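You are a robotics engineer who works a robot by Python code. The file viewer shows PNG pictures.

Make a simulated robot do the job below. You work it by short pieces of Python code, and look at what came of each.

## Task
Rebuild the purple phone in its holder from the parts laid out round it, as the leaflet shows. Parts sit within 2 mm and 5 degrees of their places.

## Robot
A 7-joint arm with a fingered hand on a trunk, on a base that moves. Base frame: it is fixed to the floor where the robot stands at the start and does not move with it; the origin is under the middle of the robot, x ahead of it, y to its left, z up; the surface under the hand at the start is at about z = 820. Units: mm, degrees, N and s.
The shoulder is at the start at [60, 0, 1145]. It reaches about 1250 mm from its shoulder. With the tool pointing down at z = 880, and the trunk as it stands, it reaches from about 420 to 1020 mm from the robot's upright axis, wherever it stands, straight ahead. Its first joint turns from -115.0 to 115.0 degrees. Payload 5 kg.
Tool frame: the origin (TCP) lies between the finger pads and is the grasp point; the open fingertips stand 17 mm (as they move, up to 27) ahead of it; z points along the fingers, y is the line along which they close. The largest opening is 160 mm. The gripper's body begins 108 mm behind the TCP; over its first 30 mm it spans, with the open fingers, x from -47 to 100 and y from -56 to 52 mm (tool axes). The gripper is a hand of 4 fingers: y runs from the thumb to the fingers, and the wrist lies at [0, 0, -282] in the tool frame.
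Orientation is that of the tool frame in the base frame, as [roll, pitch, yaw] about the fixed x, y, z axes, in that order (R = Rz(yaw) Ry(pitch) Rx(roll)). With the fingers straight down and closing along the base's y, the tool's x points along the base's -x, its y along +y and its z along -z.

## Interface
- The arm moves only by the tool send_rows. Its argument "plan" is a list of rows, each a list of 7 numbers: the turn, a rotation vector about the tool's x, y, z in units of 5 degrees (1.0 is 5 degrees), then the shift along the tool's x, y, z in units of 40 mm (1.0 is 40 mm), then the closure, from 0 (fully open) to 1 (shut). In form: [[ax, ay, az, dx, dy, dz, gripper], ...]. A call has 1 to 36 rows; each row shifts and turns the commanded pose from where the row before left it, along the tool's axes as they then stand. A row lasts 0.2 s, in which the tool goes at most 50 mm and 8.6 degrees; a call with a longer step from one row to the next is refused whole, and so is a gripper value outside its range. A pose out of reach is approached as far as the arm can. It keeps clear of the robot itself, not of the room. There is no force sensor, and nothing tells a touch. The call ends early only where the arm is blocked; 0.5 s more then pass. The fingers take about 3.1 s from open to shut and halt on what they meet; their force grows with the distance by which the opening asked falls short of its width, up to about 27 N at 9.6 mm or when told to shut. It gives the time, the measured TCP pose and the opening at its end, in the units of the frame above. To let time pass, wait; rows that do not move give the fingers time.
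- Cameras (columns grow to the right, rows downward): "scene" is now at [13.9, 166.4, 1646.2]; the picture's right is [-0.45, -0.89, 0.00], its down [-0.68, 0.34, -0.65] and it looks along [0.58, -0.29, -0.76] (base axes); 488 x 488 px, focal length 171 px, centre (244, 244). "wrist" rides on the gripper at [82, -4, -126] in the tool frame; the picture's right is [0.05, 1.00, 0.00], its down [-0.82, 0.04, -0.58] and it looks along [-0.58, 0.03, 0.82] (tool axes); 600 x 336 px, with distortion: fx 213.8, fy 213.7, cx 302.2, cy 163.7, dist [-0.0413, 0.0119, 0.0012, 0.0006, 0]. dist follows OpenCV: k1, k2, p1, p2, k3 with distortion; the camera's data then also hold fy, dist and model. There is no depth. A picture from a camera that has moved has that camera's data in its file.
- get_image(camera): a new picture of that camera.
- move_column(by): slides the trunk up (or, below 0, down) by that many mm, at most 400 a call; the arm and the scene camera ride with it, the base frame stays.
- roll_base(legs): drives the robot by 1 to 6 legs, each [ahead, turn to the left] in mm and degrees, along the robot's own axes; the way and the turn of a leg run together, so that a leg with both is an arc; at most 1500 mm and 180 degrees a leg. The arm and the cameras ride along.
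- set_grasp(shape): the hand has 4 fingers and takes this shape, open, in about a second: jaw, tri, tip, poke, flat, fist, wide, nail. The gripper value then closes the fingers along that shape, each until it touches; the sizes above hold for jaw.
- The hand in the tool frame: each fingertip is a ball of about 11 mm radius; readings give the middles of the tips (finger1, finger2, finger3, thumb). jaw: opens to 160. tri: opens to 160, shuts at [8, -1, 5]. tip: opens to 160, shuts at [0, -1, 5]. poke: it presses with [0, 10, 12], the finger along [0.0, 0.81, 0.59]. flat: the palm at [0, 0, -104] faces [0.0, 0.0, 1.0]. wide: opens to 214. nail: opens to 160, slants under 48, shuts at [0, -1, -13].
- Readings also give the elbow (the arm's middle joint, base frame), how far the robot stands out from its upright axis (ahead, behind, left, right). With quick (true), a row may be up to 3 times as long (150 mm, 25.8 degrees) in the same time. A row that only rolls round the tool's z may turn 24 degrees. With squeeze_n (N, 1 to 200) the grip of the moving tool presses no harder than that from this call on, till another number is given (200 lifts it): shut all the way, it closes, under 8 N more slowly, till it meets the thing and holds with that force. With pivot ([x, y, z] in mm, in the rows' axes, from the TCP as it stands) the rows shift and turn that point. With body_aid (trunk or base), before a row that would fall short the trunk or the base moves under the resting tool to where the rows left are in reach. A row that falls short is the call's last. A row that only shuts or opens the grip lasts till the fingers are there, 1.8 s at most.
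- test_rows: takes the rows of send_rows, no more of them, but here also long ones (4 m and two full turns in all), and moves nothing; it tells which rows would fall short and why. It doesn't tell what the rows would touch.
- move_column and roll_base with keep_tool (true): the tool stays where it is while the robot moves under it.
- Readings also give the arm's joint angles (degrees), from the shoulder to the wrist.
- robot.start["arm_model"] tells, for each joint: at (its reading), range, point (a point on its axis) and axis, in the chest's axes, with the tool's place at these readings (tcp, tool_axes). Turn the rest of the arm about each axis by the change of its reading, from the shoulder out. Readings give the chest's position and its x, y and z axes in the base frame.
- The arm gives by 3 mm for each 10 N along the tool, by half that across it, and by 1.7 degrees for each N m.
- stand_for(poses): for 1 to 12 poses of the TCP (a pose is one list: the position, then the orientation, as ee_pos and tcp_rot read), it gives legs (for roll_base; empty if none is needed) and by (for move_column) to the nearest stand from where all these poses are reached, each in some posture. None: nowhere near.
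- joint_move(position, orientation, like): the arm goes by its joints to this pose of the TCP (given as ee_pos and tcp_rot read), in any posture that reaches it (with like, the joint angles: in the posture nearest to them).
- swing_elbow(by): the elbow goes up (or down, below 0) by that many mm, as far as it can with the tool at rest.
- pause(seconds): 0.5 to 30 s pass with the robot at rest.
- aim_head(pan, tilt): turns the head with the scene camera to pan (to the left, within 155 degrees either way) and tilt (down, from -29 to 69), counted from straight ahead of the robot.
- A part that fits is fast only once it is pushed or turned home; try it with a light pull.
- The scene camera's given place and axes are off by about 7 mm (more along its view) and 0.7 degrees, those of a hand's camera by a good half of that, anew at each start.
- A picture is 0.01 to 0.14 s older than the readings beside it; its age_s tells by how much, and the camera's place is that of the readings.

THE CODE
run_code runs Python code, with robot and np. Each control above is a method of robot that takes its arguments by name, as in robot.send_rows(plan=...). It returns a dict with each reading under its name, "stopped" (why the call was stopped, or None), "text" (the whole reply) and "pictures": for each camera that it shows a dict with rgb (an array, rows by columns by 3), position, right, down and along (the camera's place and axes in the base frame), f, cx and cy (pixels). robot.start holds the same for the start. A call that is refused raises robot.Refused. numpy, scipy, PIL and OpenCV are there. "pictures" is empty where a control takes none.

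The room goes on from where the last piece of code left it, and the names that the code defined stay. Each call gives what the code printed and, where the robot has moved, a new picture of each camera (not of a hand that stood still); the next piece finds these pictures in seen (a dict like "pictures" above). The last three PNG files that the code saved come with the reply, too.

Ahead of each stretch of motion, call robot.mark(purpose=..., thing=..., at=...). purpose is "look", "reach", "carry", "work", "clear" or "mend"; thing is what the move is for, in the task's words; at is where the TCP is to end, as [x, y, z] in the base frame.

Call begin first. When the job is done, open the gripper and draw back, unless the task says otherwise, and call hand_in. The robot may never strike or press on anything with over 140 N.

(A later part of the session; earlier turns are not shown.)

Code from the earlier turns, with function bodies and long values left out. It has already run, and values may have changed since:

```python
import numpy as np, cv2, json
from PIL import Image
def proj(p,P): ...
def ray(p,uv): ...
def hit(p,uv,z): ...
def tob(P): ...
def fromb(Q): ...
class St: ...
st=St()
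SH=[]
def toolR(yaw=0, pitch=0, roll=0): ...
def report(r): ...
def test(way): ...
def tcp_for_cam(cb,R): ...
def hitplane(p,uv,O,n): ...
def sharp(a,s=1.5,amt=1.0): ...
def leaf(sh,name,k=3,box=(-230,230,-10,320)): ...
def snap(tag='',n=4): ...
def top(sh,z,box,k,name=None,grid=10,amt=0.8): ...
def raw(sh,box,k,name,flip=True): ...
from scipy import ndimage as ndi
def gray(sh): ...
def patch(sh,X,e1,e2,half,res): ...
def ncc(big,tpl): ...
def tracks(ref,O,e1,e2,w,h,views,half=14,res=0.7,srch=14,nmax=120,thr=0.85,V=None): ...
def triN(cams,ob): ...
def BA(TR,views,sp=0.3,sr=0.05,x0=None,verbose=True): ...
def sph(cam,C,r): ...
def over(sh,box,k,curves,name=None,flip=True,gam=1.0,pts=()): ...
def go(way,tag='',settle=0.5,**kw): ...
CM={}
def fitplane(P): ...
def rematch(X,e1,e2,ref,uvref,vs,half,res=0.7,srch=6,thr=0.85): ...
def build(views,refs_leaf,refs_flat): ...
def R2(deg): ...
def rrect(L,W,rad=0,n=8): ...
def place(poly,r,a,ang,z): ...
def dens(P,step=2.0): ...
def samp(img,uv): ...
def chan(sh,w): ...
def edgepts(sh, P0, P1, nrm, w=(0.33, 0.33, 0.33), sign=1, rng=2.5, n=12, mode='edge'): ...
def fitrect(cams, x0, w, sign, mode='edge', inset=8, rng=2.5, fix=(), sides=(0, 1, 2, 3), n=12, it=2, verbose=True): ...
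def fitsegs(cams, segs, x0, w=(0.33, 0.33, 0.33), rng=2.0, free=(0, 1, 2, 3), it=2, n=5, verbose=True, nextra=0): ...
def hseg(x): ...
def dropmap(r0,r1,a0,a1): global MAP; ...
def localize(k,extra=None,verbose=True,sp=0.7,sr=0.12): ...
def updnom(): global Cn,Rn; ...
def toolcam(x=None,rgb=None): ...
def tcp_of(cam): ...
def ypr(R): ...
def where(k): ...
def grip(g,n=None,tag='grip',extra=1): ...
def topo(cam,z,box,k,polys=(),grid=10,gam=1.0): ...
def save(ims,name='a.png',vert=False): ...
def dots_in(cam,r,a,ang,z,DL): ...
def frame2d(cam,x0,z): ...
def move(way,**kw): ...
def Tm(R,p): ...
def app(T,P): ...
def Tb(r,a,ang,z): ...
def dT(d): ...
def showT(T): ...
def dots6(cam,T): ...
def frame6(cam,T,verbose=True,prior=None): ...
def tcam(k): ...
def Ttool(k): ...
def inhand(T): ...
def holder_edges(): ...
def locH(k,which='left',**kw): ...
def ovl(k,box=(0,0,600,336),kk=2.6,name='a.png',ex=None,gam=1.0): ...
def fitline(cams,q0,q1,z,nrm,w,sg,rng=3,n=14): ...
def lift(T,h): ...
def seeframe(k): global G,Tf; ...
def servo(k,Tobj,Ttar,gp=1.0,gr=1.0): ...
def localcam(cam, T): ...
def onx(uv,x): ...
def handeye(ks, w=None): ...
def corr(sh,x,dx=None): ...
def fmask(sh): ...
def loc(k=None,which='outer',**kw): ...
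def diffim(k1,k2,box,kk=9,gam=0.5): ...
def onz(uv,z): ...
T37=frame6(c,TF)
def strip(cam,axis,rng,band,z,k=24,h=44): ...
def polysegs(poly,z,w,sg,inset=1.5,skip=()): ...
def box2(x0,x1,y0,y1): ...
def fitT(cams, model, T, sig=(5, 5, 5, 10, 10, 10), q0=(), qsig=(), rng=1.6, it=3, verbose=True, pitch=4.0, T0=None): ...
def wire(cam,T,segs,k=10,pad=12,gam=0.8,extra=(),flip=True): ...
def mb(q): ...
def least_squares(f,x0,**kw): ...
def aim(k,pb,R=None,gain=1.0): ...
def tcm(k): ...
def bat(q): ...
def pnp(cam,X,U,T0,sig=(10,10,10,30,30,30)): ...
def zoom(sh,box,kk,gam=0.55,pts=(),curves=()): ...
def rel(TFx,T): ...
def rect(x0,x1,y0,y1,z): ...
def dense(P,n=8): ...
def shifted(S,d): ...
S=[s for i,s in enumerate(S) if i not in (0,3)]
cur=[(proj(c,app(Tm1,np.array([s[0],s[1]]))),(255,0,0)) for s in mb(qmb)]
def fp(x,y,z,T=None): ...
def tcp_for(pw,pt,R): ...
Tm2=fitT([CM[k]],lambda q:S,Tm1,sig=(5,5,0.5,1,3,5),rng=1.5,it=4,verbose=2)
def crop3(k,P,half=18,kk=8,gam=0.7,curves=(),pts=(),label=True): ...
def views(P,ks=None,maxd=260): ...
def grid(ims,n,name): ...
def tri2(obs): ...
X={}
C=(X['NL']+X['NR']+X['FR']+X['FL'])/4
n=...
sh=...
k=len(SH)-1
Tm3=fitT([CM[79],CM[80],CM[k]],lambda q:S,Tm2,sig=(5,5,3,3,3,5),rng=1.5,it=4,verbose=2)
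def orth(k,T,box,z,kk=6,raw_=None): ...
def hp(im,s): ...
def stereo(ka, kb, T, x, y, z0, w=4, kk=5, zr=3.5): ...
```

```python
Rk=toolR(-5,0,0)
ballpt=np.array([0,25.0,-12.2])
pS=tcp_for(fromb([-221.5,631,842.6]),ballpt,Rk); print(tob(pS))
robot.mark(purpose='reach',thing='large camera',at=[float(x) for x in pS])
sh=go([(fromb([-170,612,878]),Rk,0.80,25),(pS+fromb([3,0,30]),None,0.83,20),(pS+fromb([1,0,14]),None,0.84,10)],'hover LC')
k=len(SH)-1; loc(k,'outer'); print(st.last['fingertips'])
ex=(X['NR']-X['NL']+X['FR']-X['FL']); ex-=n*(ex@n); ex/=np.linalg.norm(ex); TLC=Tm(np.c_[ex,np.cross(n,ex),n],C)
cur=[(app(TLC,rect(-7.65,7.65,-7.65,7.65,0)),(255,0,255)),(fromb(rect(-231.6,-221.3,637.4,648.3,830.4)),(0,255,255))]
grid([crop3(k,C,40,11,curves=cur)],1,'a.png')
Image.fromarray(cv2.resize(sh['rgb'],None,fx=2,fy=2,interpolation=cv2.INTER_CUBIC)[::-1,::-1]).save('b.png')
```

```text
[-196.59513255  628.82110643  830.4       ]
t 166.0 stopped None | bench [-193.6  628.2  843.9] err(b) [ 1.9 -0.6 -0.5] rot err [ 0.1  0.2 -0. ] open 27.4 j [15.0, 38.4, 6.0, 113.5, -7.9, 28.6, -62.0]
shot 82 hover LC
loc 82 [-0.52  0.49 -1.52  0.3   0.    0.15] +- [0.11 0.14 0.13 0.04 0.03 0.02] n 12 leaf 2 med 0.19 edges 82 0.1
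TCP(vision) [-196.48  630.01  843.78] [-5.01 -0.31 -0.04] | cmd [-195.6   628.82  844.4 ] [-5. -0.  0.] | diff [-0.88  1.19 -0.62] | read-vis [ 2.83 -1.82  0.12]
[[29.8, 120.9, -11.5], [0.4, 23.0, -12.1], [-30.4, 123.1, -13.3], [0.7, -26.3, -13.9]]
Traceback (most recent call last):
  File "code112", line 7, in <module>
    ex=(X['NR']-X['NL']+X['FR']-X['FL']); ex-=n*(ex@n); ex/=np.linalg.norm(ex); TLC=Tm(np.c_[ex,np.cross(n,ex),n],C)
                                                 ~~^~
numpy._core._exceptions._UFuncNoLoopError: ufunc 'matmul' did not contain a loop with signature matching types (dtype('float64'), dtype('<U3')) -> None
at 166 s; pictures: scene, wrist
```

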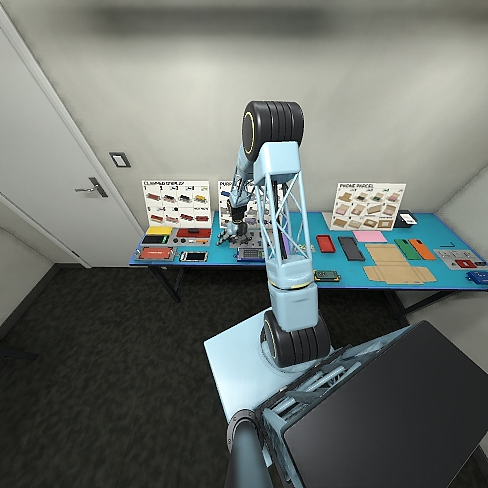

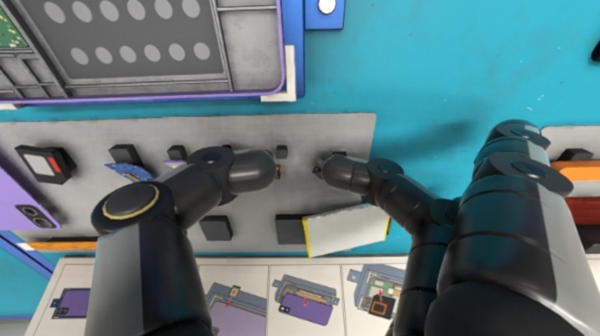

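```python
nL=np.cross(X['FR']-X['NL'],X['FL']-X['NR']); nL/=np.linalg.norm(nL); CL=(X['NL']+X['NR']+X['FR']+X['FL'])/4
ex=(X['NR']-X['NL']+X['FR']-X['FL']); ex-=nL*(ex@nL); ex/=np.linalg.norm(ex); TLC=Tm(np.c_[ex,np.cross(nL,ex),nL],CL)
def fb(P): return np.array([fromb(p) for p in np.asarray(P,float).reshape(-1,3)])
cur=[(app(TLC,rect(-7.65,7.65,-7.65,7.65,0)),(255,0,255)),(fb(rect(-231.6,-221.3,637.4,648.3,830.4)),(0,255,255))]
grid([crop3(82,fromb([-200,646,830]),50,10,curves=cur)],1,'a.png')
```

```text
at 166 s; pictures: a.png
```

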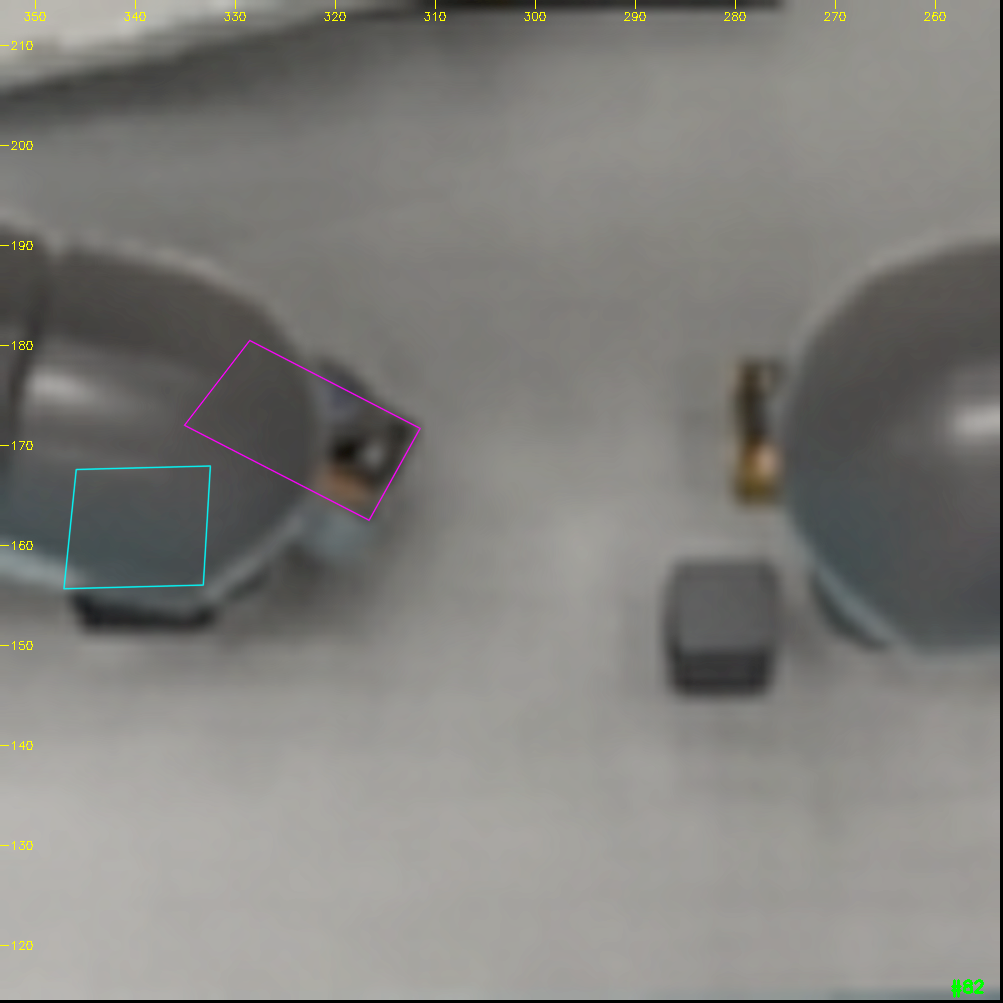

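```python
p1=fromb([-195.7,627.8,831.2])
robot.mark(purpose='work',thing='large camera',at=[float(x) for x in p1+fromb([3.5,19,0])])
sh=go([(p1+fromb([0,0,3]),None,None,6),(p1,None,None,2),(p1+fromb([3.5,19,0]),None,None,2.5),(p1+fromb([1,20,7]),None,None,4),(fromb([-213,655,841]),toolR(-22,0,1),0.82,8,5)],'LC nudged')
k=len(SH)-1; loc(k,'outer'); print(st.last['fingertips'])
cur=[(fb(rect(-231.6,-221.3,637.4,648.3,830.4)),(0,255,255))]
grid([crop3(k,fromb([-213,655,828]),50,10,curves=cur)],1,'a.png')
```

```text
t 170.6 stopped None | bench [-212.   654.8  839.9] err(b) [ 1.  -0.2 -1.1] rot err [ 0.1 -0.2  0.1] open 27.9 j [11.7, 40.3, 2.7, 109.3, -2.2, 29.7, -49.2]
shot 83 LC nudged
loc 83 [ 0.88  0.82  0.32  0.23 -0.04  0.22] +- [0.12 0.15 0.1  0.04 0.04 0.03] n 14 leaf 3 med 0.37 edges 90 0.09
TCP(vision) [-214.74  656.51  840.46] [-22.15  -0.09   0.97] | cmd [-213.  655.  841.] [-22.  -0.   1.] | diff [-1.74  1.51 -0.54] | read-vis [ 2.7  -1.73 -0.56]
[[29.4, 123.5, -14.5], [-0.3, 25.6, -12.4], [-30.3, 121.3, -13.6], [0.7, -26.3, -13.9]]
at 171 s; pictures: scene, wrist, a.png
```

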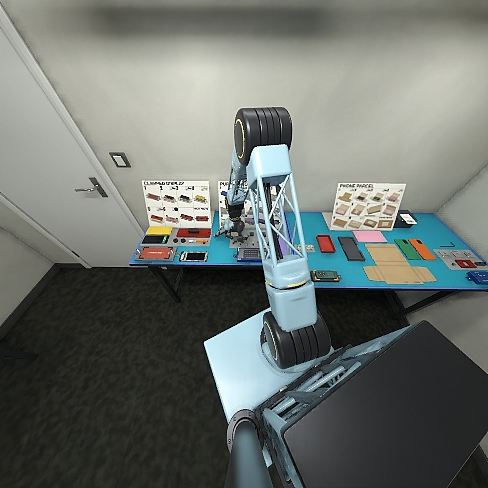

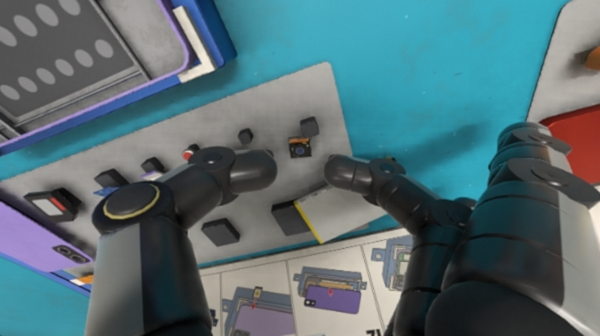

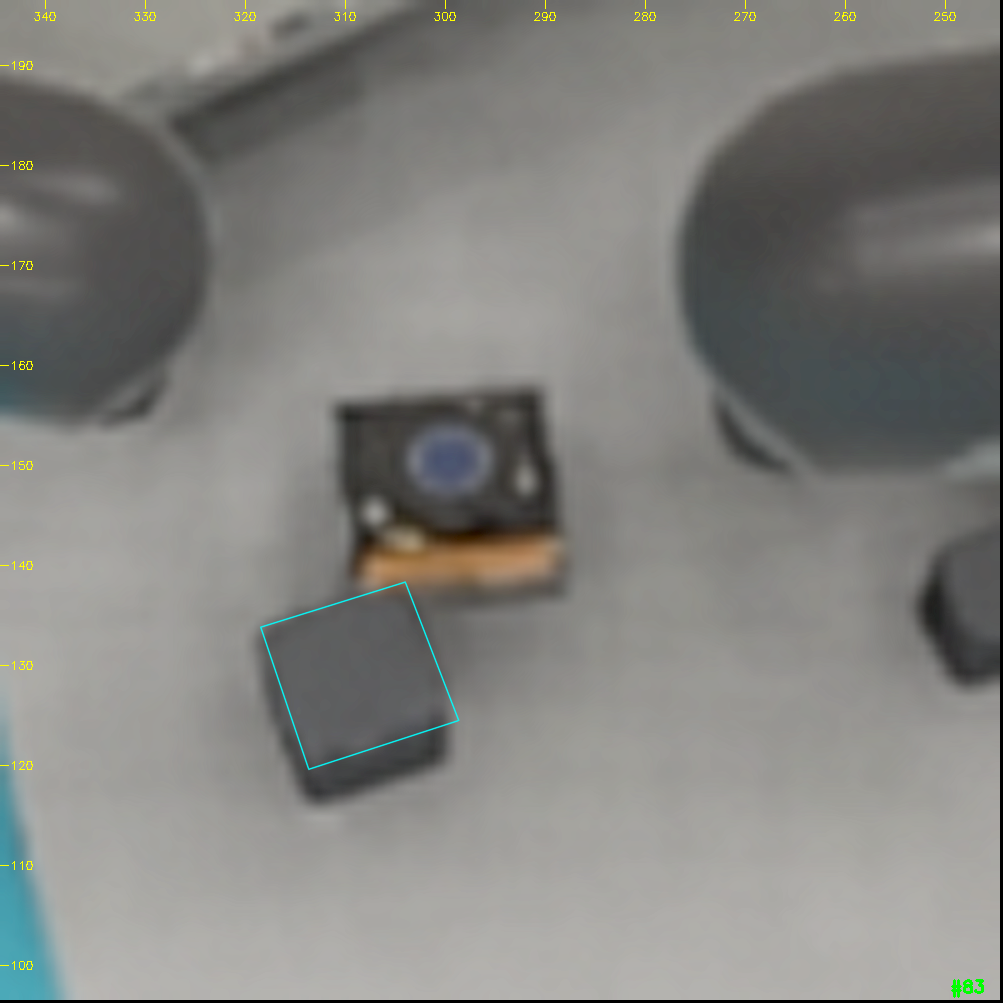

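```python
k=83
for nm,u in dict(FL=(311,156.3),FR=(290.3,157.8),NR=(288.2,140.3),NL=(309,138.3),NRb=(288,136.6),strip_far_L=(308.5,141.3),strip_far_R=(288.7,142.8)).items():
    print(nm,tob(hit(CM[k],[u],827.7)[0]).round(2))
print('lens',tob(hit(CM[k],[(299.3,150.5)],830.9)[0]).round(2),tob(hit(CM[k],[(299.3,150.5)],827.7)[0]).round(2))
print('lens local',app(np.linalg.inv(TLC),X['lens']))
def lcm(q):
    L,W=q
    return polysegs(box2(-L/2,L/2,-W/2,W/2),0,(.33,.33,.33),1,skip=(0,))
T0=Tb(-216.5,655.3,-21,827.7)
TL2,q=fitT([CM[k]],lcm,T0,sig=(5,5,0.3,1,1,10),q0=(15.3,15.3),qsig=(1,0.2),rng=1.6,it=4,pitch=2,verbose=2); print(showT(TL2))
circ=lambda r,z,c=(0,0): np.c_[c[0]+r*np.cos(np.linspace(0,6.283,30)),c[1]+r*np.sin(np.linspace(0,6.283,30)),np.full(30,z)]
cur=[(app(TL2,rect(-7.65,7.65,-7.65,7.65,0)),(255,0,255)),(app(TL2,rect(-7.65,7.65,-7.65,7.65,-5.3)),(0,255,0)),(app(TL2,circ(2.7,3.2)),(255,255,0))]
save([crop3(k,TL2[:3,3],20,14,curves=cur,gam=0.55),crop3(k,TL2[:3,3],20,14,gam=0.55)],'a.png')
```

```text
FL [-220.95  665.66  827.7 ]
FR [-206.12  661.76  827.7 ]
NR [-209.97  647.5   827.7 ]
NL [-224.2   650.88  827.7 ]
NRb [-210.89  644.73  827.7 ]
strip_far_L [-223.13  653.03  827.7 ]
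strip_far_R [-209.58  649.49  827.7 ]
lens [-215.14  656.16  830.9 ] [-214.5   658.02  827.7 ]
lens local [-0.02997577 -0.07340875  3.27284892]
fitT n 18 med 0.06 sd [0.06 0.25 0.3  1.   0.94 0.79] q [15.25 15.3 ] [(0, 0, 0.0), (0, 1, 0.0), (0, 2, 0.0)]
pos [-215.3   656.31  827.7 ] yaw -12.78 tiltY 0.11 tiltX 0.01
at 171 s; pictures: a.png
```

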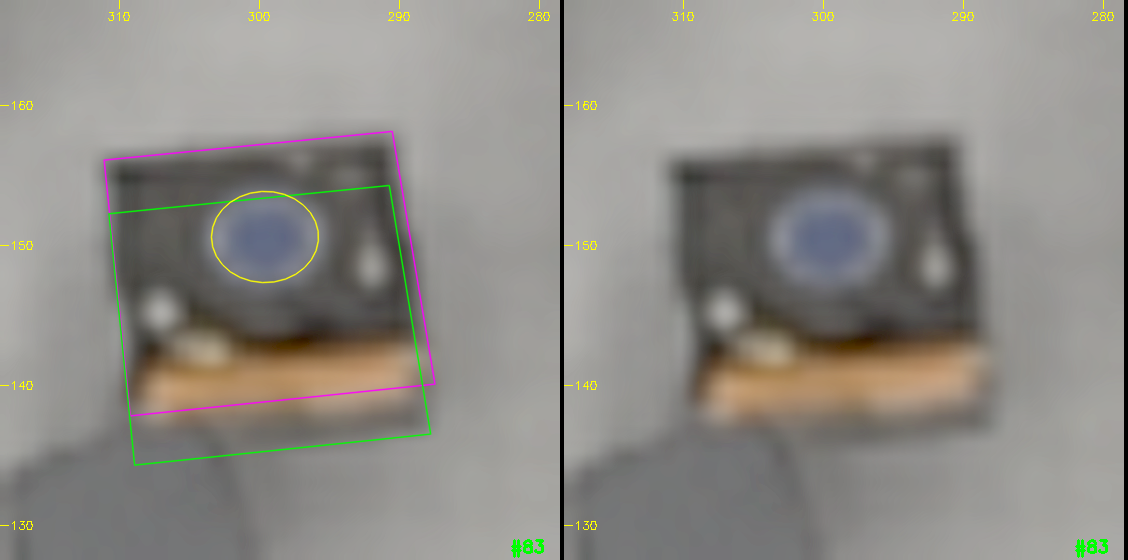

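```python
TL2=Tb(-215.25,656.3,-13.3,827.7)
Rg=toolR(-13.3,0,2)
pg=tcp_for(fromb([-215.25,656.3,825.4]),[0,1.2,-1.15],Rg); print(tob(pg))
pc,Rc=aim(83,tob(pg),Rg)
robot.mark(purpose='reach',thing='large camera',at=[float(x) for x in pc])
sh=go([(pc+fromb([0,0,8]),Rc,0.88,5,4),(pc,None,0.89,2.5)],'LC straddle')
k=len(SH)-1; loc(k,'outer'); print(st.last['fingertips'])
TL3,q=fitT([CM[83],CM[k]],lcm,TL2,sig=(5,5,1,1,1,10),q0=(15.3,15.3),qsig=(1,0.2),rng=1.6,it=4,pitch=2,verbose=2); print(showT(TL3)); print(inhand(np.linalg.inv(Ttool(k))@TL3))
cur=[(app(TL2,rect(-7.65,7.65,-7.65,7.65,0)),(255,0,255)),(app(TL2,rect(-7.65,7.65,-7.65,7.65,-5.3)),(0,255,0)),(app(TL2,circ(2.7,3.2)),(255,255,0))]
save([crop3(k,TL2[:3,3],35,14,curves=cur,gam=0.55)],'a.png')
```

```text
[-214.12195472  656.0333414   824.20882115]
t 172.9 stopped None | bench [-211.2  653.8  824.2] err(b) [ 1.1 -0.7 -0.5] rot err [ 0.13 -0.11 -0.05] open 18.0 j [14.6, 41.8, 5.6, 109.8, -4.8, 27.6, -56.6]
shot 84 LC straddle
loc 84 [ 0.27  0.3   0.1   0.27 -0.13  0.12] +- [0.12 0.12 0.09 0.04 0.04 0.03] n 13 leaf 2 med 0.48 edges 75 0.07
TCP(vision) [-212.68  655.24  824.29] [-13.27  -0.05   1.9 ] | cmd [-212.38  654.52  824.75] [-13.15   0.09   2.03] | diff [-0.3   0.71 -0.46] | read-vis [ 1.44 -1.39 -0.09]
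[[30.0, 116.9, -8.7], [-0.1, 18.8, -12.3], [-30.2, 123.8, -14.4], [0.2, -21.1, -13.6]]
fitT n 28 med 0.1 sd [0.06 0.45 0.61 0.99 0.91 0.69] q [15.21 15.3 ] [(0, 0, 0.0), (0, 1, -0.0), (0, 2, 0.0), (1, 0, -0.0), (1, 1, -0.0)]
pos [-215.34  656.19  827.87] yaw -13.39 tiltY 0.14 tiltX -0.08
in tool: pos [-0.31  2.93 -3.48] ang [-90.13  -1.76  -0.02]
at 173 s; pictures: scene, wrist, a.png
```

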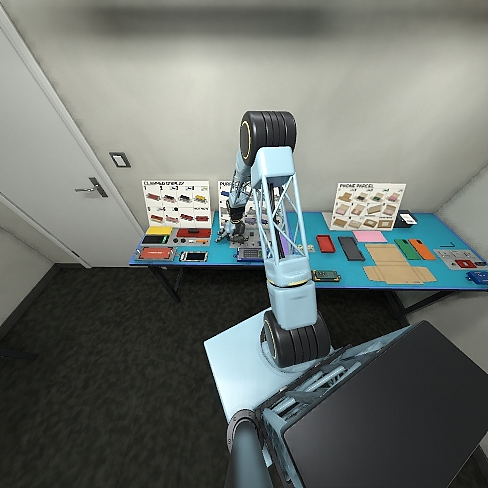

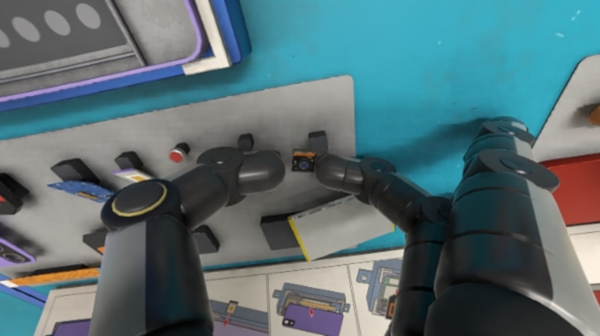

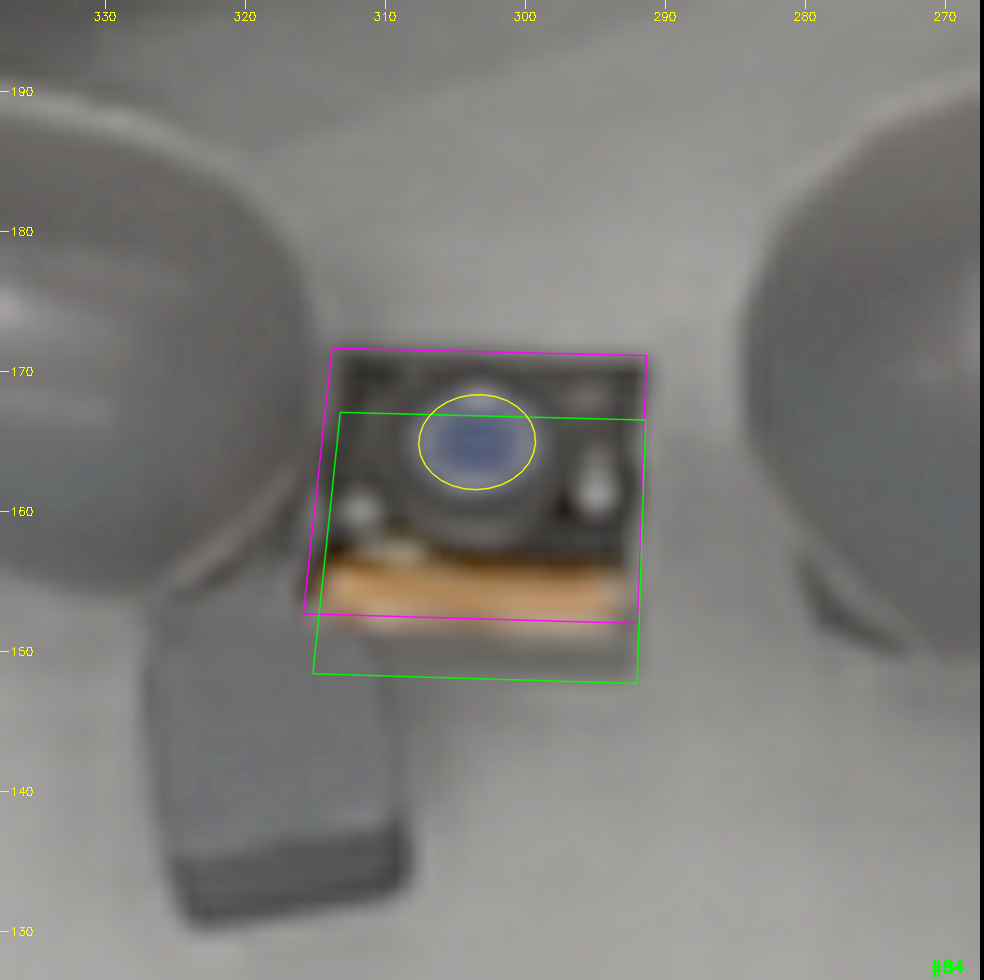

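```python
sh=grip(1.0,2.5,'grip LC',1)
r=robot.pause(seconds=0.6); st.last=r; report(r); print(r['fingertips'])
sh=snap('g'); k=len(SH)-1; loc(k,'outer')
save([over(sh,(268,130,338,200),14,[],gam=0.55)],'a.png')
```

```text
t 174.3 stopped None | bench [-211.4  653.9  823.8] err(b) [ 1.  -0.6 -0.9] rot err [ 0.03 -0.01 -0.05] open 7.8 j [14.8, 41.8, 5.8, 109.8, -4.7, 27.5, -56.7]
tips [[30.1, 119.3, -10.9], [0.1, 13.9, -11.0], [-30.0, 120.0, -11.0], [-0.4, -18.2, -13.6]]
shot 85 grip LC
t 174.9 stopped None | bench [-211.3  653.9  823.8] err(b) [ 1.1 -0.6 -0.9] rot err [ 0.03 -0.01 -0.05] open 7.9 j [14.8, 41.8, 5.8, 109.8, -4.7, 27.5, -56.7]
[[30.7, 113.1, -6.2], [0.1, 13.9, -11.0], [-29.4, 112.3, -4.2], [-0.4, -18.2, -13.6]]
loc 86 [ 0.22  0.26  0.27  0.25 -0.15  0.13] +- [0.11 0.13 0.09 0.04 0.04 0.03] n 12 leaf 2 med 0.49 edges 73 0.07
TCP(vision) [-212.68  655.42  823.74] [-13.26  -0.05   2.  ] | cmd [-212.38  654.52  824.75] [-13.15   0.09   2.03] | diff [-0.3   0.89 -1.01] | read-vis [ 1.4  -1.48  0.06]
at 175 s; pictures: scene, wrist, a.png
```

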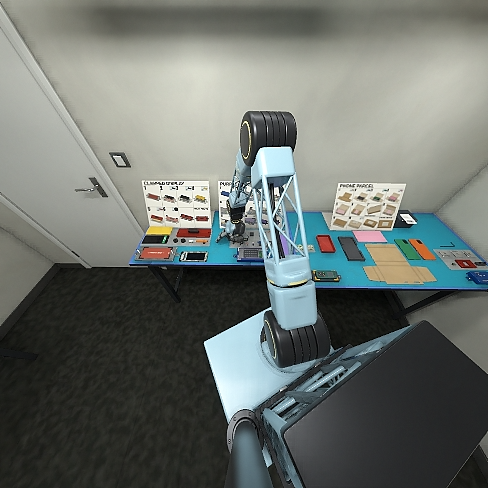

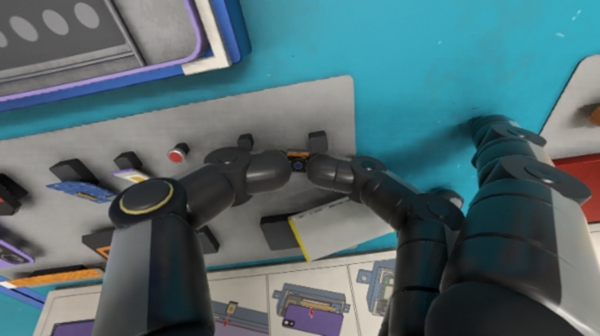

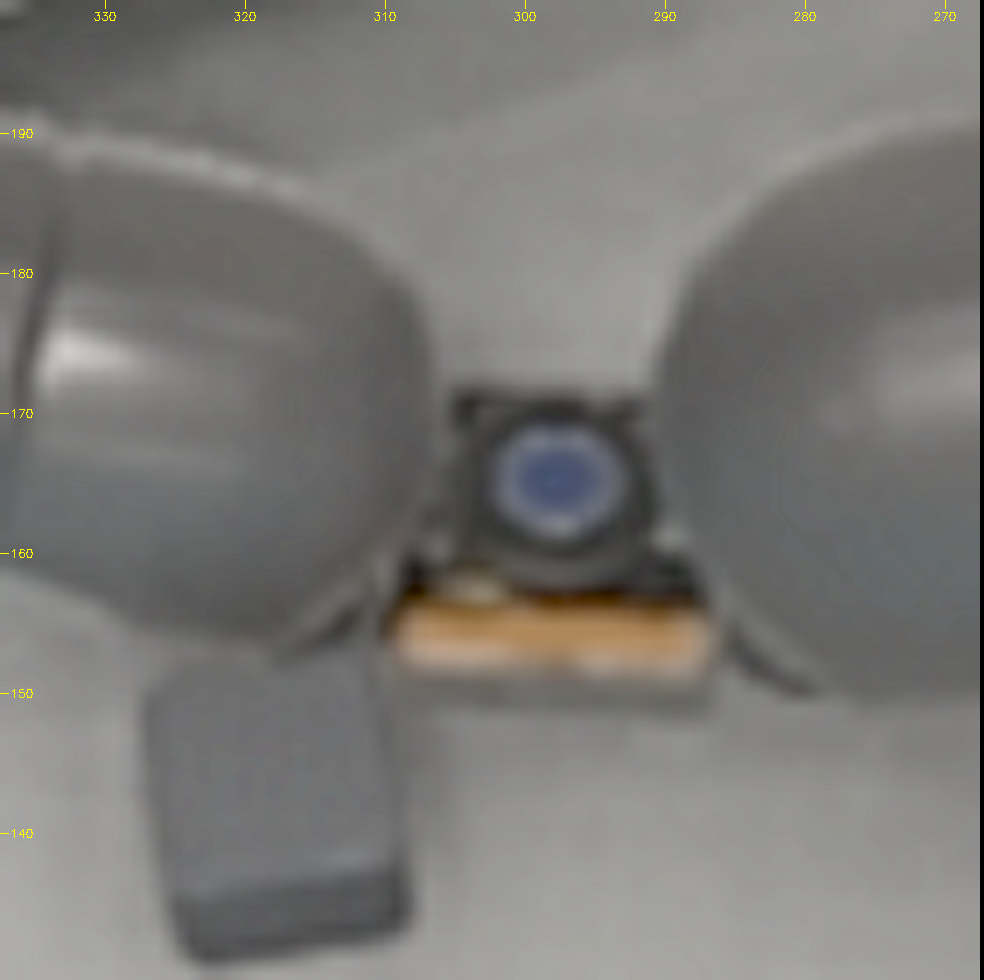

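```python
robot.mark(purpose='carry',thing='large camera',at=[float(x) for x in fp(70.7,24,1.5)])
sh=go([(st.p+fromb([0,0.5,6]),None,None,3),(st.p+fromb([2,1,22]),None,None,8)],'lift LC',settle=0.4)
k=len(SH)-1; loc(k,'outer'); print(st.last['fingertips'])
save([over(sh,(268,130,338,200),14,[],gam=0.55)],'a.png')
```

```text
Traceback (most recent call last):
  File "code118", line 2, in <module>
    sh=go([(st.p+fromb([0,0.5,6]),None,None,3),(st.p+fromb([2,1,22]),None,None,8)],'lift LC',settle=0.4)
  File "code15", line 8, in go
    if settle and not r['stopped']: r=robot.pause(seconds=settle); st.last=r
                                      ~~~~~~~~~~~^^^^^^^^^^^^^^^^
Refused: 0.4 is not a number from 0.5 to 30
at 176 s; pictures: scene, wrist
```

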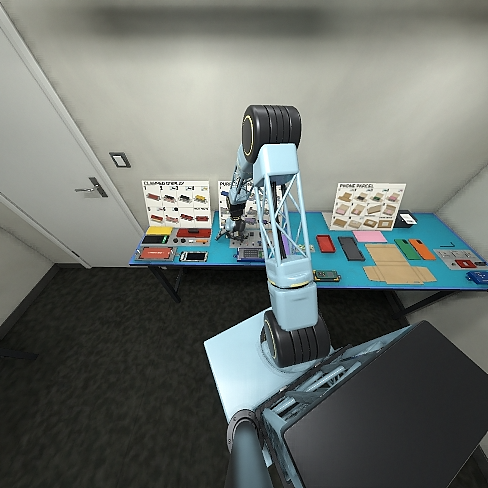

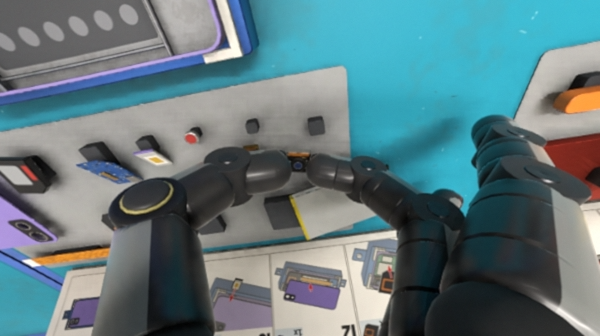

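```python
sh=snap('lift LC',n=8); k=len(SH)-1; loc(k,'outer'); print(st.last['fingertips'],st.last['opening'])
tc=toolcam()
def tohand(u,z):
    v=ray(tc,np.array([u],float))[0]; return tc['position']+v*(z-tc['position'][2])/v[2]
def blob(sh,u0,r=5,w=(-.5,-.5,1),thr=0.5):
    im=sh['rgb'].astype(float)@np.array(w); x0,y0=int(round(u0[0])),int(round(u0[1]))
    P=im[y0-r:y0+r+1,x0-r:x0+r+1]; P=np.clip(P-(np.median(P)*(1-thr)+P.max()*thr)*0.8,0,None); yy,xx=np.mgrid[y0-r:y0+r+1,x0-r:x0+r+1]
    return np.array([(P*xx).sum(),(P*yy).sum()])/P.sum()
for kk in (84,86,k):
    u=blob(SH[kk],(303.5,165) if kk==84 else (297.5,165)); print(kk,u.round(2),tohand(u,-7.2).round(2))
save([over(SH[86],(280,140,316,180),14,[],gam=0.55),over(sh,(280,140,316,180),14,[],gam=0.55)],'a.png')
```

```text
loc 87 [ 1.43 -0.07  0.15  0.3  -0.07  0.1 ] +- [0.11 0.16 0.1  0.05 0.03 0.02] n 17 leaf 2 med 0.56 edges 78 0.07
TCP(vision) [-211.86  655.67  845.91] [-13.23  -0.04   2.04] | cmd [-210.38  655.52  846.75] [-13.15   0.09   2.03] | diff [-1.47  0.15 -0.84] | read-vis [ 1.69 -1.07 -0.01]
[[30.7, 113.1, -6.2], [0.1, 13.9, -11.0], [-29.4, 112.3, -4.2], [-0.4, -18.2, -13.6]] 7.9
84 [303.4  164.89] [ 0.1   2.91 -7.2 ]
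86 [297.79 165.17] [-0.32 -0.68 -7.2 ]
87 [297.72 165.21] [-0.35 -0.72 -7.2 ]
at 176 s; pictures: a.png
```

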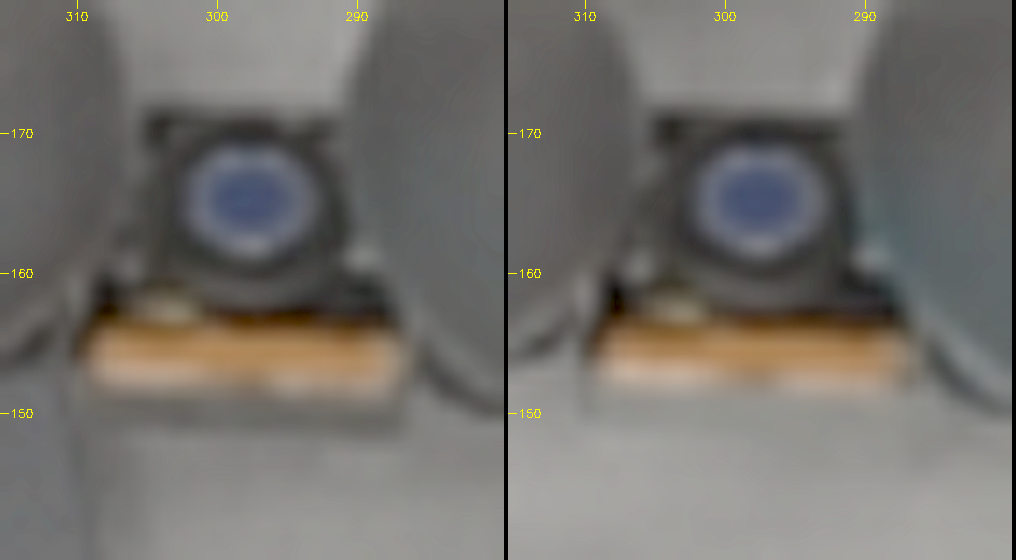

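```python
ThL=np.linalg.inv(Ttool(86))@Tb(0,0,-13.3,827.8); ThL[:3,3]=[-0.3,-0.7,-4.05]; print(inhand(ThL))
def ogrid(k,T,box,z,kk,step=5,gam=0.55,curves=()):
    im=orth(k,T,box,z,kk); im=sharp(im,kk*0.6,0.7); im=np.ascontiguousarray((255*(im/255.)**gam).astype(np.uint8)); x0,x1,y0,y1=box
    for C,col in curves:
        C=np.asarray(C,float); q=np.c_[(C[:,0]-x0)*kk,(y1-C[:,1])*kk]; cv2.polylines(im,[(q*16).astype(np.int32)],True,col,1,cv2.LINE_AA,4)
    for x in range(int(np.ceil(x0/step))*step,int(x1),step):
        p=int(round((x-x0)*kk)); cv2.line(im,(p,0),(p,8),(255,255,0),1); cv2.putText(im,str(x),(p-8,20),0,0.38,(255,255,0),1)
    for y in range(int(np.ceil(y0/step))*step,int(y1),step):
        p=int(round((y1-y)*kk)); cv2.line(im,(0,p),(8,p),(255,255,0),1); cv2.putText(im,str(y),(10,p+4),0,0.38,(255,255,0),1)
    cv2.putText(im,'#%d'%k,(im.shape[1]-50,im.shape[0]-8),0,0.55,(0,255,0),2)
    return im
print(views(fp(60,24,-5),maxd=240))
grid([ogrid(k,T37,(30,85,8,42),-5.35,11) for k in (76,77,78,80,37,82)],2,'a.png')
```

```text
in tool: pos [-0.3  -0.7  -4.05] ang [-90.04  -2.     0.05]
[(7, 172, [-136, 507, 1019]), (33, 203, [-220, 540, 978]), (37, 130, [-87, 540, 992]), (73, 174, [-53, 455, 986]), (74, 168, [-55, 455, 979]), (75, 168, [-56, 455, 978]), (76, 168, [-56, 455, 978]), (77, 168, [-52, 455, 978]), (78, 168, [-65, 456, 979]), (79, 165, [-72, 456, 975]), (80, 160, [-74, 460, 974])]
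at 176 s; pictures: a.png
```

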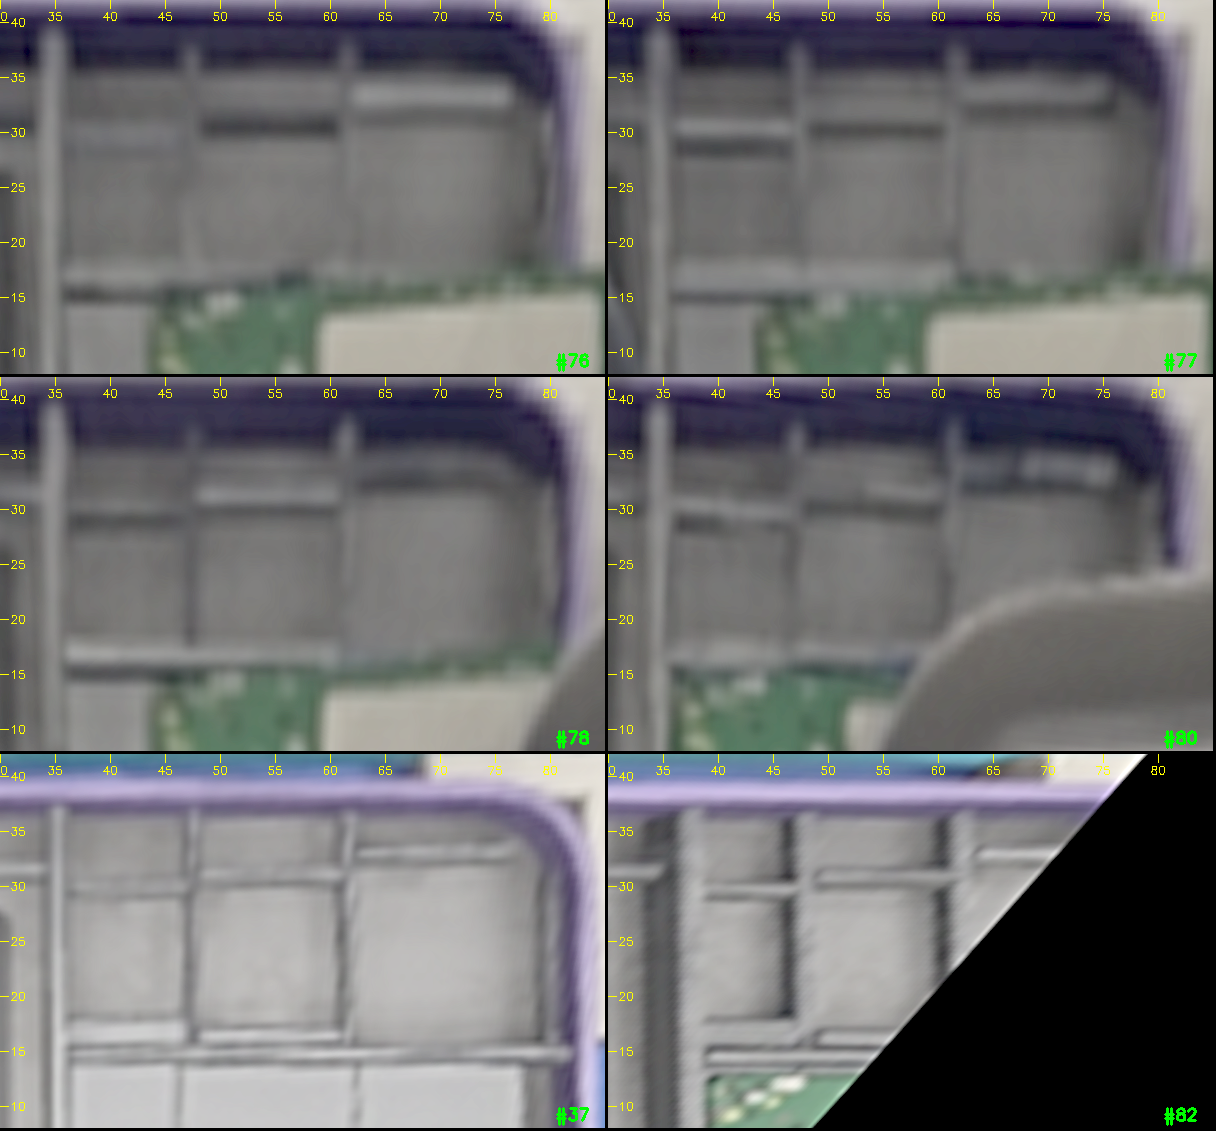

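```python
def tool_for(Tobj,Th): return Tobj@np.linalg.inv(Th)
def Tfl(x,y,z,yaw=0):  # level pose over the frame
    return Tm(Tb(0,0,-0.7+yaw,0)[:3,:3],fp(x,y,z))
Tt=tool_for(Tfl(70.6,23.9,4.6+7),ThL); Rt=Tt[:3,:3]; print(tob(Tt[:3,3]))
offc=fromb([1.1,-1.0,0.4])
sh=go([(fromb([-195,645,872]),toolR(-10,0,2),None,14),(fromb([-70,580,876]),Rt,None,32),(Tt[:3,3]+offc+fromb([-3,1,5]),None,None,14),(Tt[:3,3]+offc,None,None,4)],'LC hover')
k=len(SH)-1; loc(k,'outer'); print(st.last['fingertips'],st.last['opening'])
u=blob(sh,(297.5,165)); print(u.round(2)); print(rel(T37,Ttool(k)@ThL))
pk=[(app(T37,rect(62.1,78.9,15.3,32.4,-5.35)),(255,255,0)),(app(Ttool(k)@ThL,rect(-7.65,7.65,-7.65,7.65,0)),(255,0,255))]
save([crop3(k,fp(65,20,0),40,12,curves=pk,gam=0.55)],'a.png')
```

```text
[-39.92895831 567.19256984 863.65037463]
t 179.8 stopped None | bench [-37.6 565.3 863.1] err(b) [ 1.2 -0.9 -1. ] rot err [ 0.2   0.15 -0.05] open 6.2 j [34.4, 31.1, 9.4, 126.3, -7.8, 23.4, -81.9]
shot 88 LC hover
loc 88 [ 0.99  0.17 -0.31  0.13 -0.18  0.08] +- [0.15 0.21 0.1  0.04 0.04 0.03] n 20 leaf 7 med 0.12 edges 157 0.07
TCP(vision) [-39.98 566.34 863.97] [-0.82 -0.39  1.66] | cmd [-38.83 566.19 864.05] [-0.66 -0.05  2.  ] | diff [-1.15  0.15 -0.08] | read-vis [ 2.39 -1.02 -0.87]
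[[30.4, 113.1, -5.1], [-0.4, 13.6, -10.6], [-29.4, 112.3, -4.2], [-0.1, -17.7, -13.8]] 6.2
[299.7  164.48]
in frame: [70.53 23.07 11.93] ang [-0.15 -0.45 -0.44]
at 180 s; pictures: scene, wrist, a.png
```

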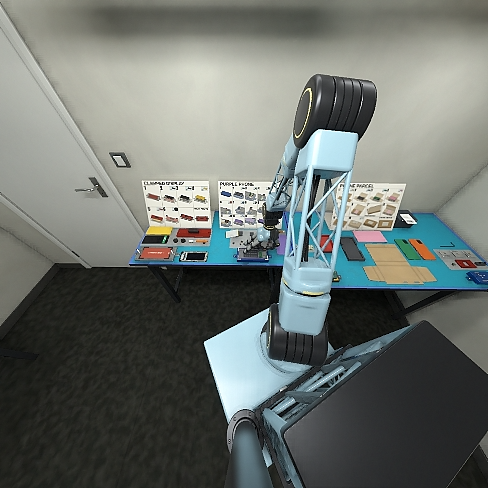

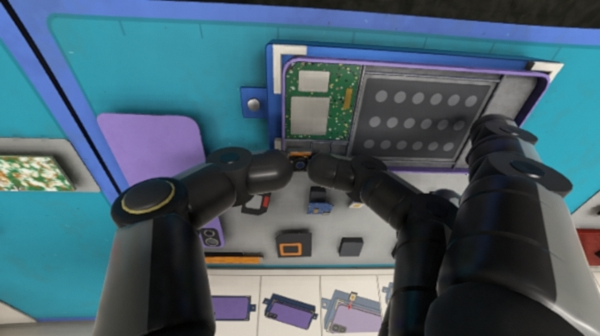

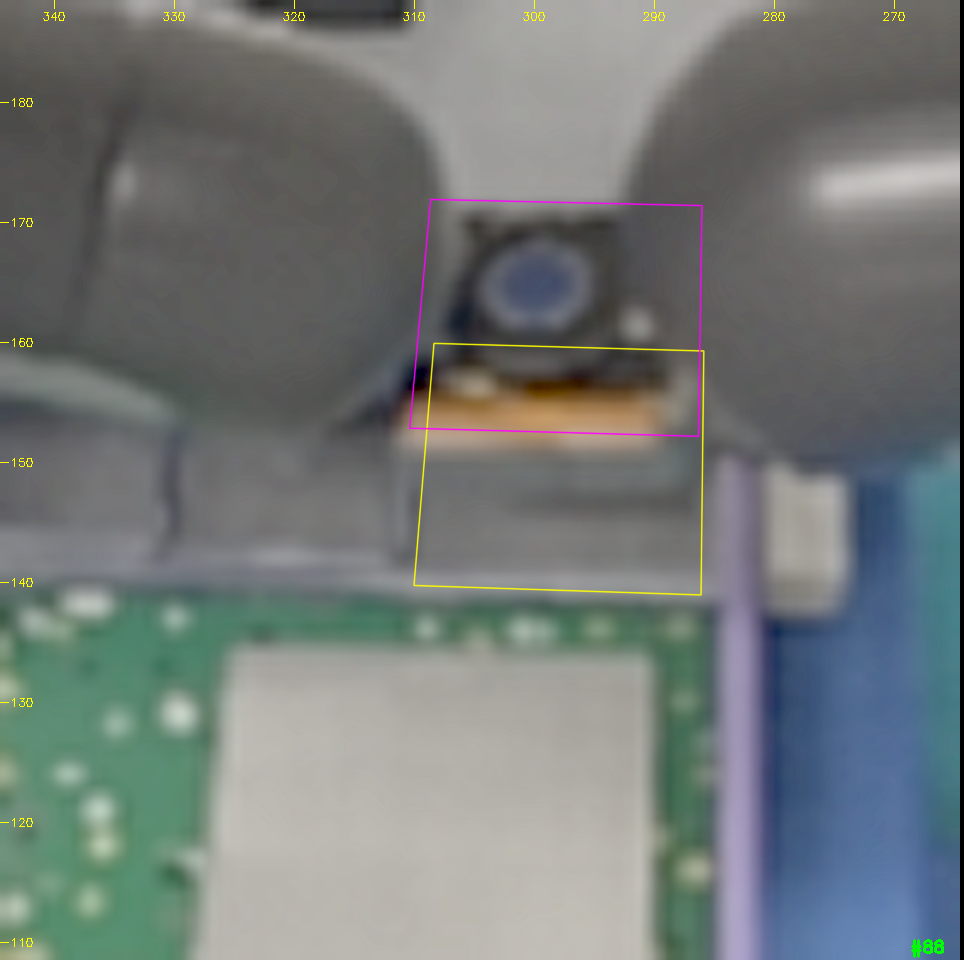

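```python
save([over(SH[87],(280,140,318,180),14,[],gam=0.55),over(SH[88],(280,140,318,180),14,[],gam=0.55)],'a.png')
```

```text
at 180 s; pictures: a.png
```

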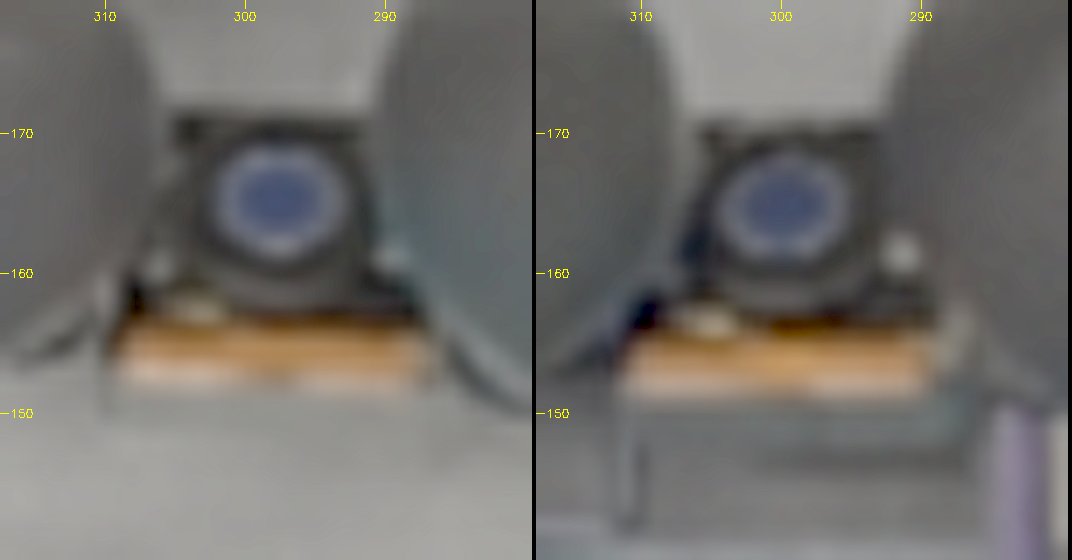

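```python
ThL[:3,3]=[-0.1,0.6,-3.7]
print(rel(T37,Ttool(88)@ThL))
sh=go([(st.p+fromb([1.3,0.9,-7.0]),None,None,3)],'LC low')
k=len(SH)-1; loc(k,'outer'); print(st.last['fingertips'],st.last['opening'])
u=blob(sh,(299.5,164.5)); print(u.round(2)); print(rel(T37,Ttool(k)@ThL)); print('tcp',(np.linalg.inv(T37)@Ttool(k))[:3,3])
pk=[(app(T37,rect(62.1,78.9,15.3,32.4,-5.35)),(255,255,0)),(app(Ttool(k)@ThL,rect(-7.65,7.65,-7.65,7.65,0)),(255,0,255))]
save([crop3(k,fp(68,20,0),30,16,curves=pk,gam=0.55)],'a.png')
```

```text
in frame: [69.23 22.87 11.61] ang [-0.15 -0.45 -0.44]
t 181.2 stopped None | bench [-36.7 564.9 855.6] err(b) [ 0.8 -2.2 -1.5] rot err [ 0.2   0.25 -0.05] open 6.2 j [34.2, 31.9, 9.2, 126.2, -8.0, 22.7, -81.7]
shot 89 LC low
loc 89 [ 1.68  1.02 -0.16 -0.   -0.18  0.01] +- [0.14 0.21 0.1  0.04 0.04 0.03] n 19 leaf 7 med 0.14 edges 149 0.05
TCP(vision) [-40.01 566.74 856.72] [-0.8  -0.26  1.59] | cmd [-37.53 567.09 857.05] [-0.66 -0.05  2.  ] | diff [-2.48 -0.35 -0.33] | read-vis [ 3.31 -1.87 -1.12]
[[30.4, 113.1, -5.1], [-0.4, 13.6, -10.6], [-29.4, 112.3, -4.2], [-0.1, -17.7, -13.8]] 6.2
[299.68 164.39]
in frame: [69.2  23.24  4.36] ang [-0.14 -0.52 -0.31]
tcp [69.70492888 23.11976771  0.64568695]
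at 181 s; pictures: scene, wrist, a.png
```

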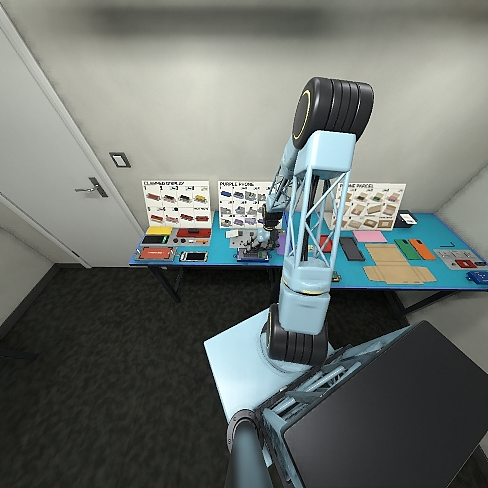

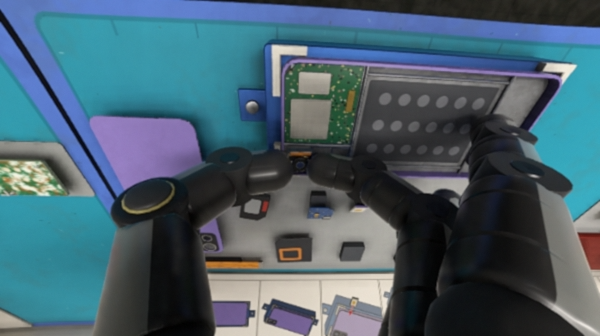

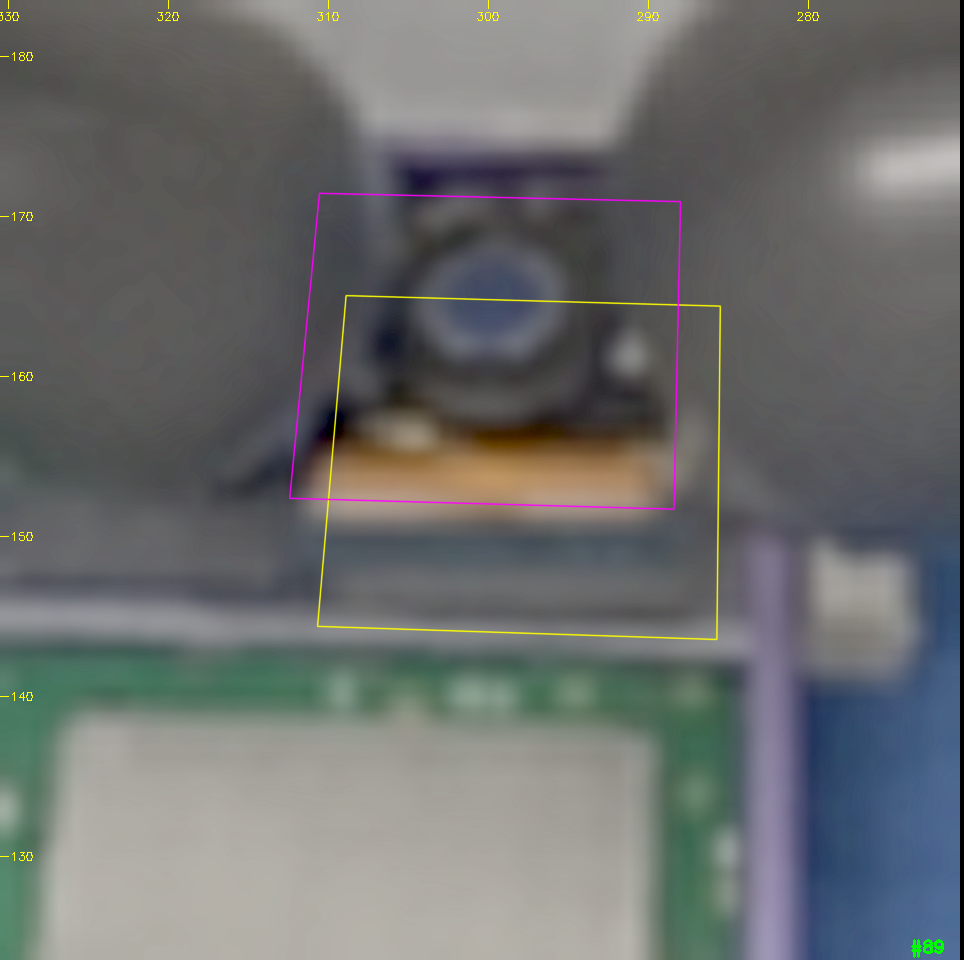

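```python
def stage(tag,Th,pocket=None,half=(7.65,7.65),ctr=None,hw=30,kk=16):
    k=len(SH)-1; loc(k,'outer'); print(st.last['fingertips'],st.last['opening'])
    print(rel(T37,Ttool(k)@Th)); print('tcp',(np.linalg.inv(T37)@Ttool(k))[:3,3].round(2))
    pk=[(app(Ttool(k)@Th,rect(-half[0],half[0],-half[1],half[1],0)),(255,0,255))]
    if pocket is not None: pk.append((app(T37,rect(*pocket)),(255,255,0)))
    save([crop3(k,(Ttool(k)@Th)[:3,3]+fromb([0,0,-4]) if ctr is None else ctr,hw,kk,curves=pk,gam=0.55,label=False)],'a.png'); return k
sh=go([(st.p+fromb([1.3,0.7,0]),None,None,3)],'LC low2')
k=stage('',ThL,(62.1,78.9,15.3,32.4,-5.35)); print(blob(sh,(299.5,164.5)))
```

```text
t 182.1 stopped None | bench [-36.8 567.1 856. ] err(b) [-0.6 -0.7 -1.1] rot err [ 0.2   0.25 -0.05] open 6.2 j [34.4, 31.9, 9.2, 126.0, -8.0, 22.8, -81.9]
shot 90 LC low2
loc 90 [-0.26  0.01  0.42  0.06 -0.07  0.03] +- [0.14 0.2  0.1  0.04 0.04 0.03] n 20 leaf 7 med 0.17 edges 144 0.07
TCP(vision) [-37.96 567.8  856.69] [-0.8  -0.28  1.7 ] | cmd [-36.23 567.79 857.05] [-0.66 -0.05  2.  ] | diff [-1.73  0.01 -0.36] | read-vis [ 1.17 -0.73 -0.69]
[[30.1, 112.0, -4.9], [-0.9, 13.6, -11.2], [-29.4, 112.3, -4.2], [-0.3, -17.9, -13.3]] 6.2
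in frame: [71.25 24.33  4.33] ang [-0.14 -0.41 -0.33]
tcp [71.75 24.21  0.62]
[297.4502207  164.32221677]
at 182 s; pictures: scene, wrist, a.png
```

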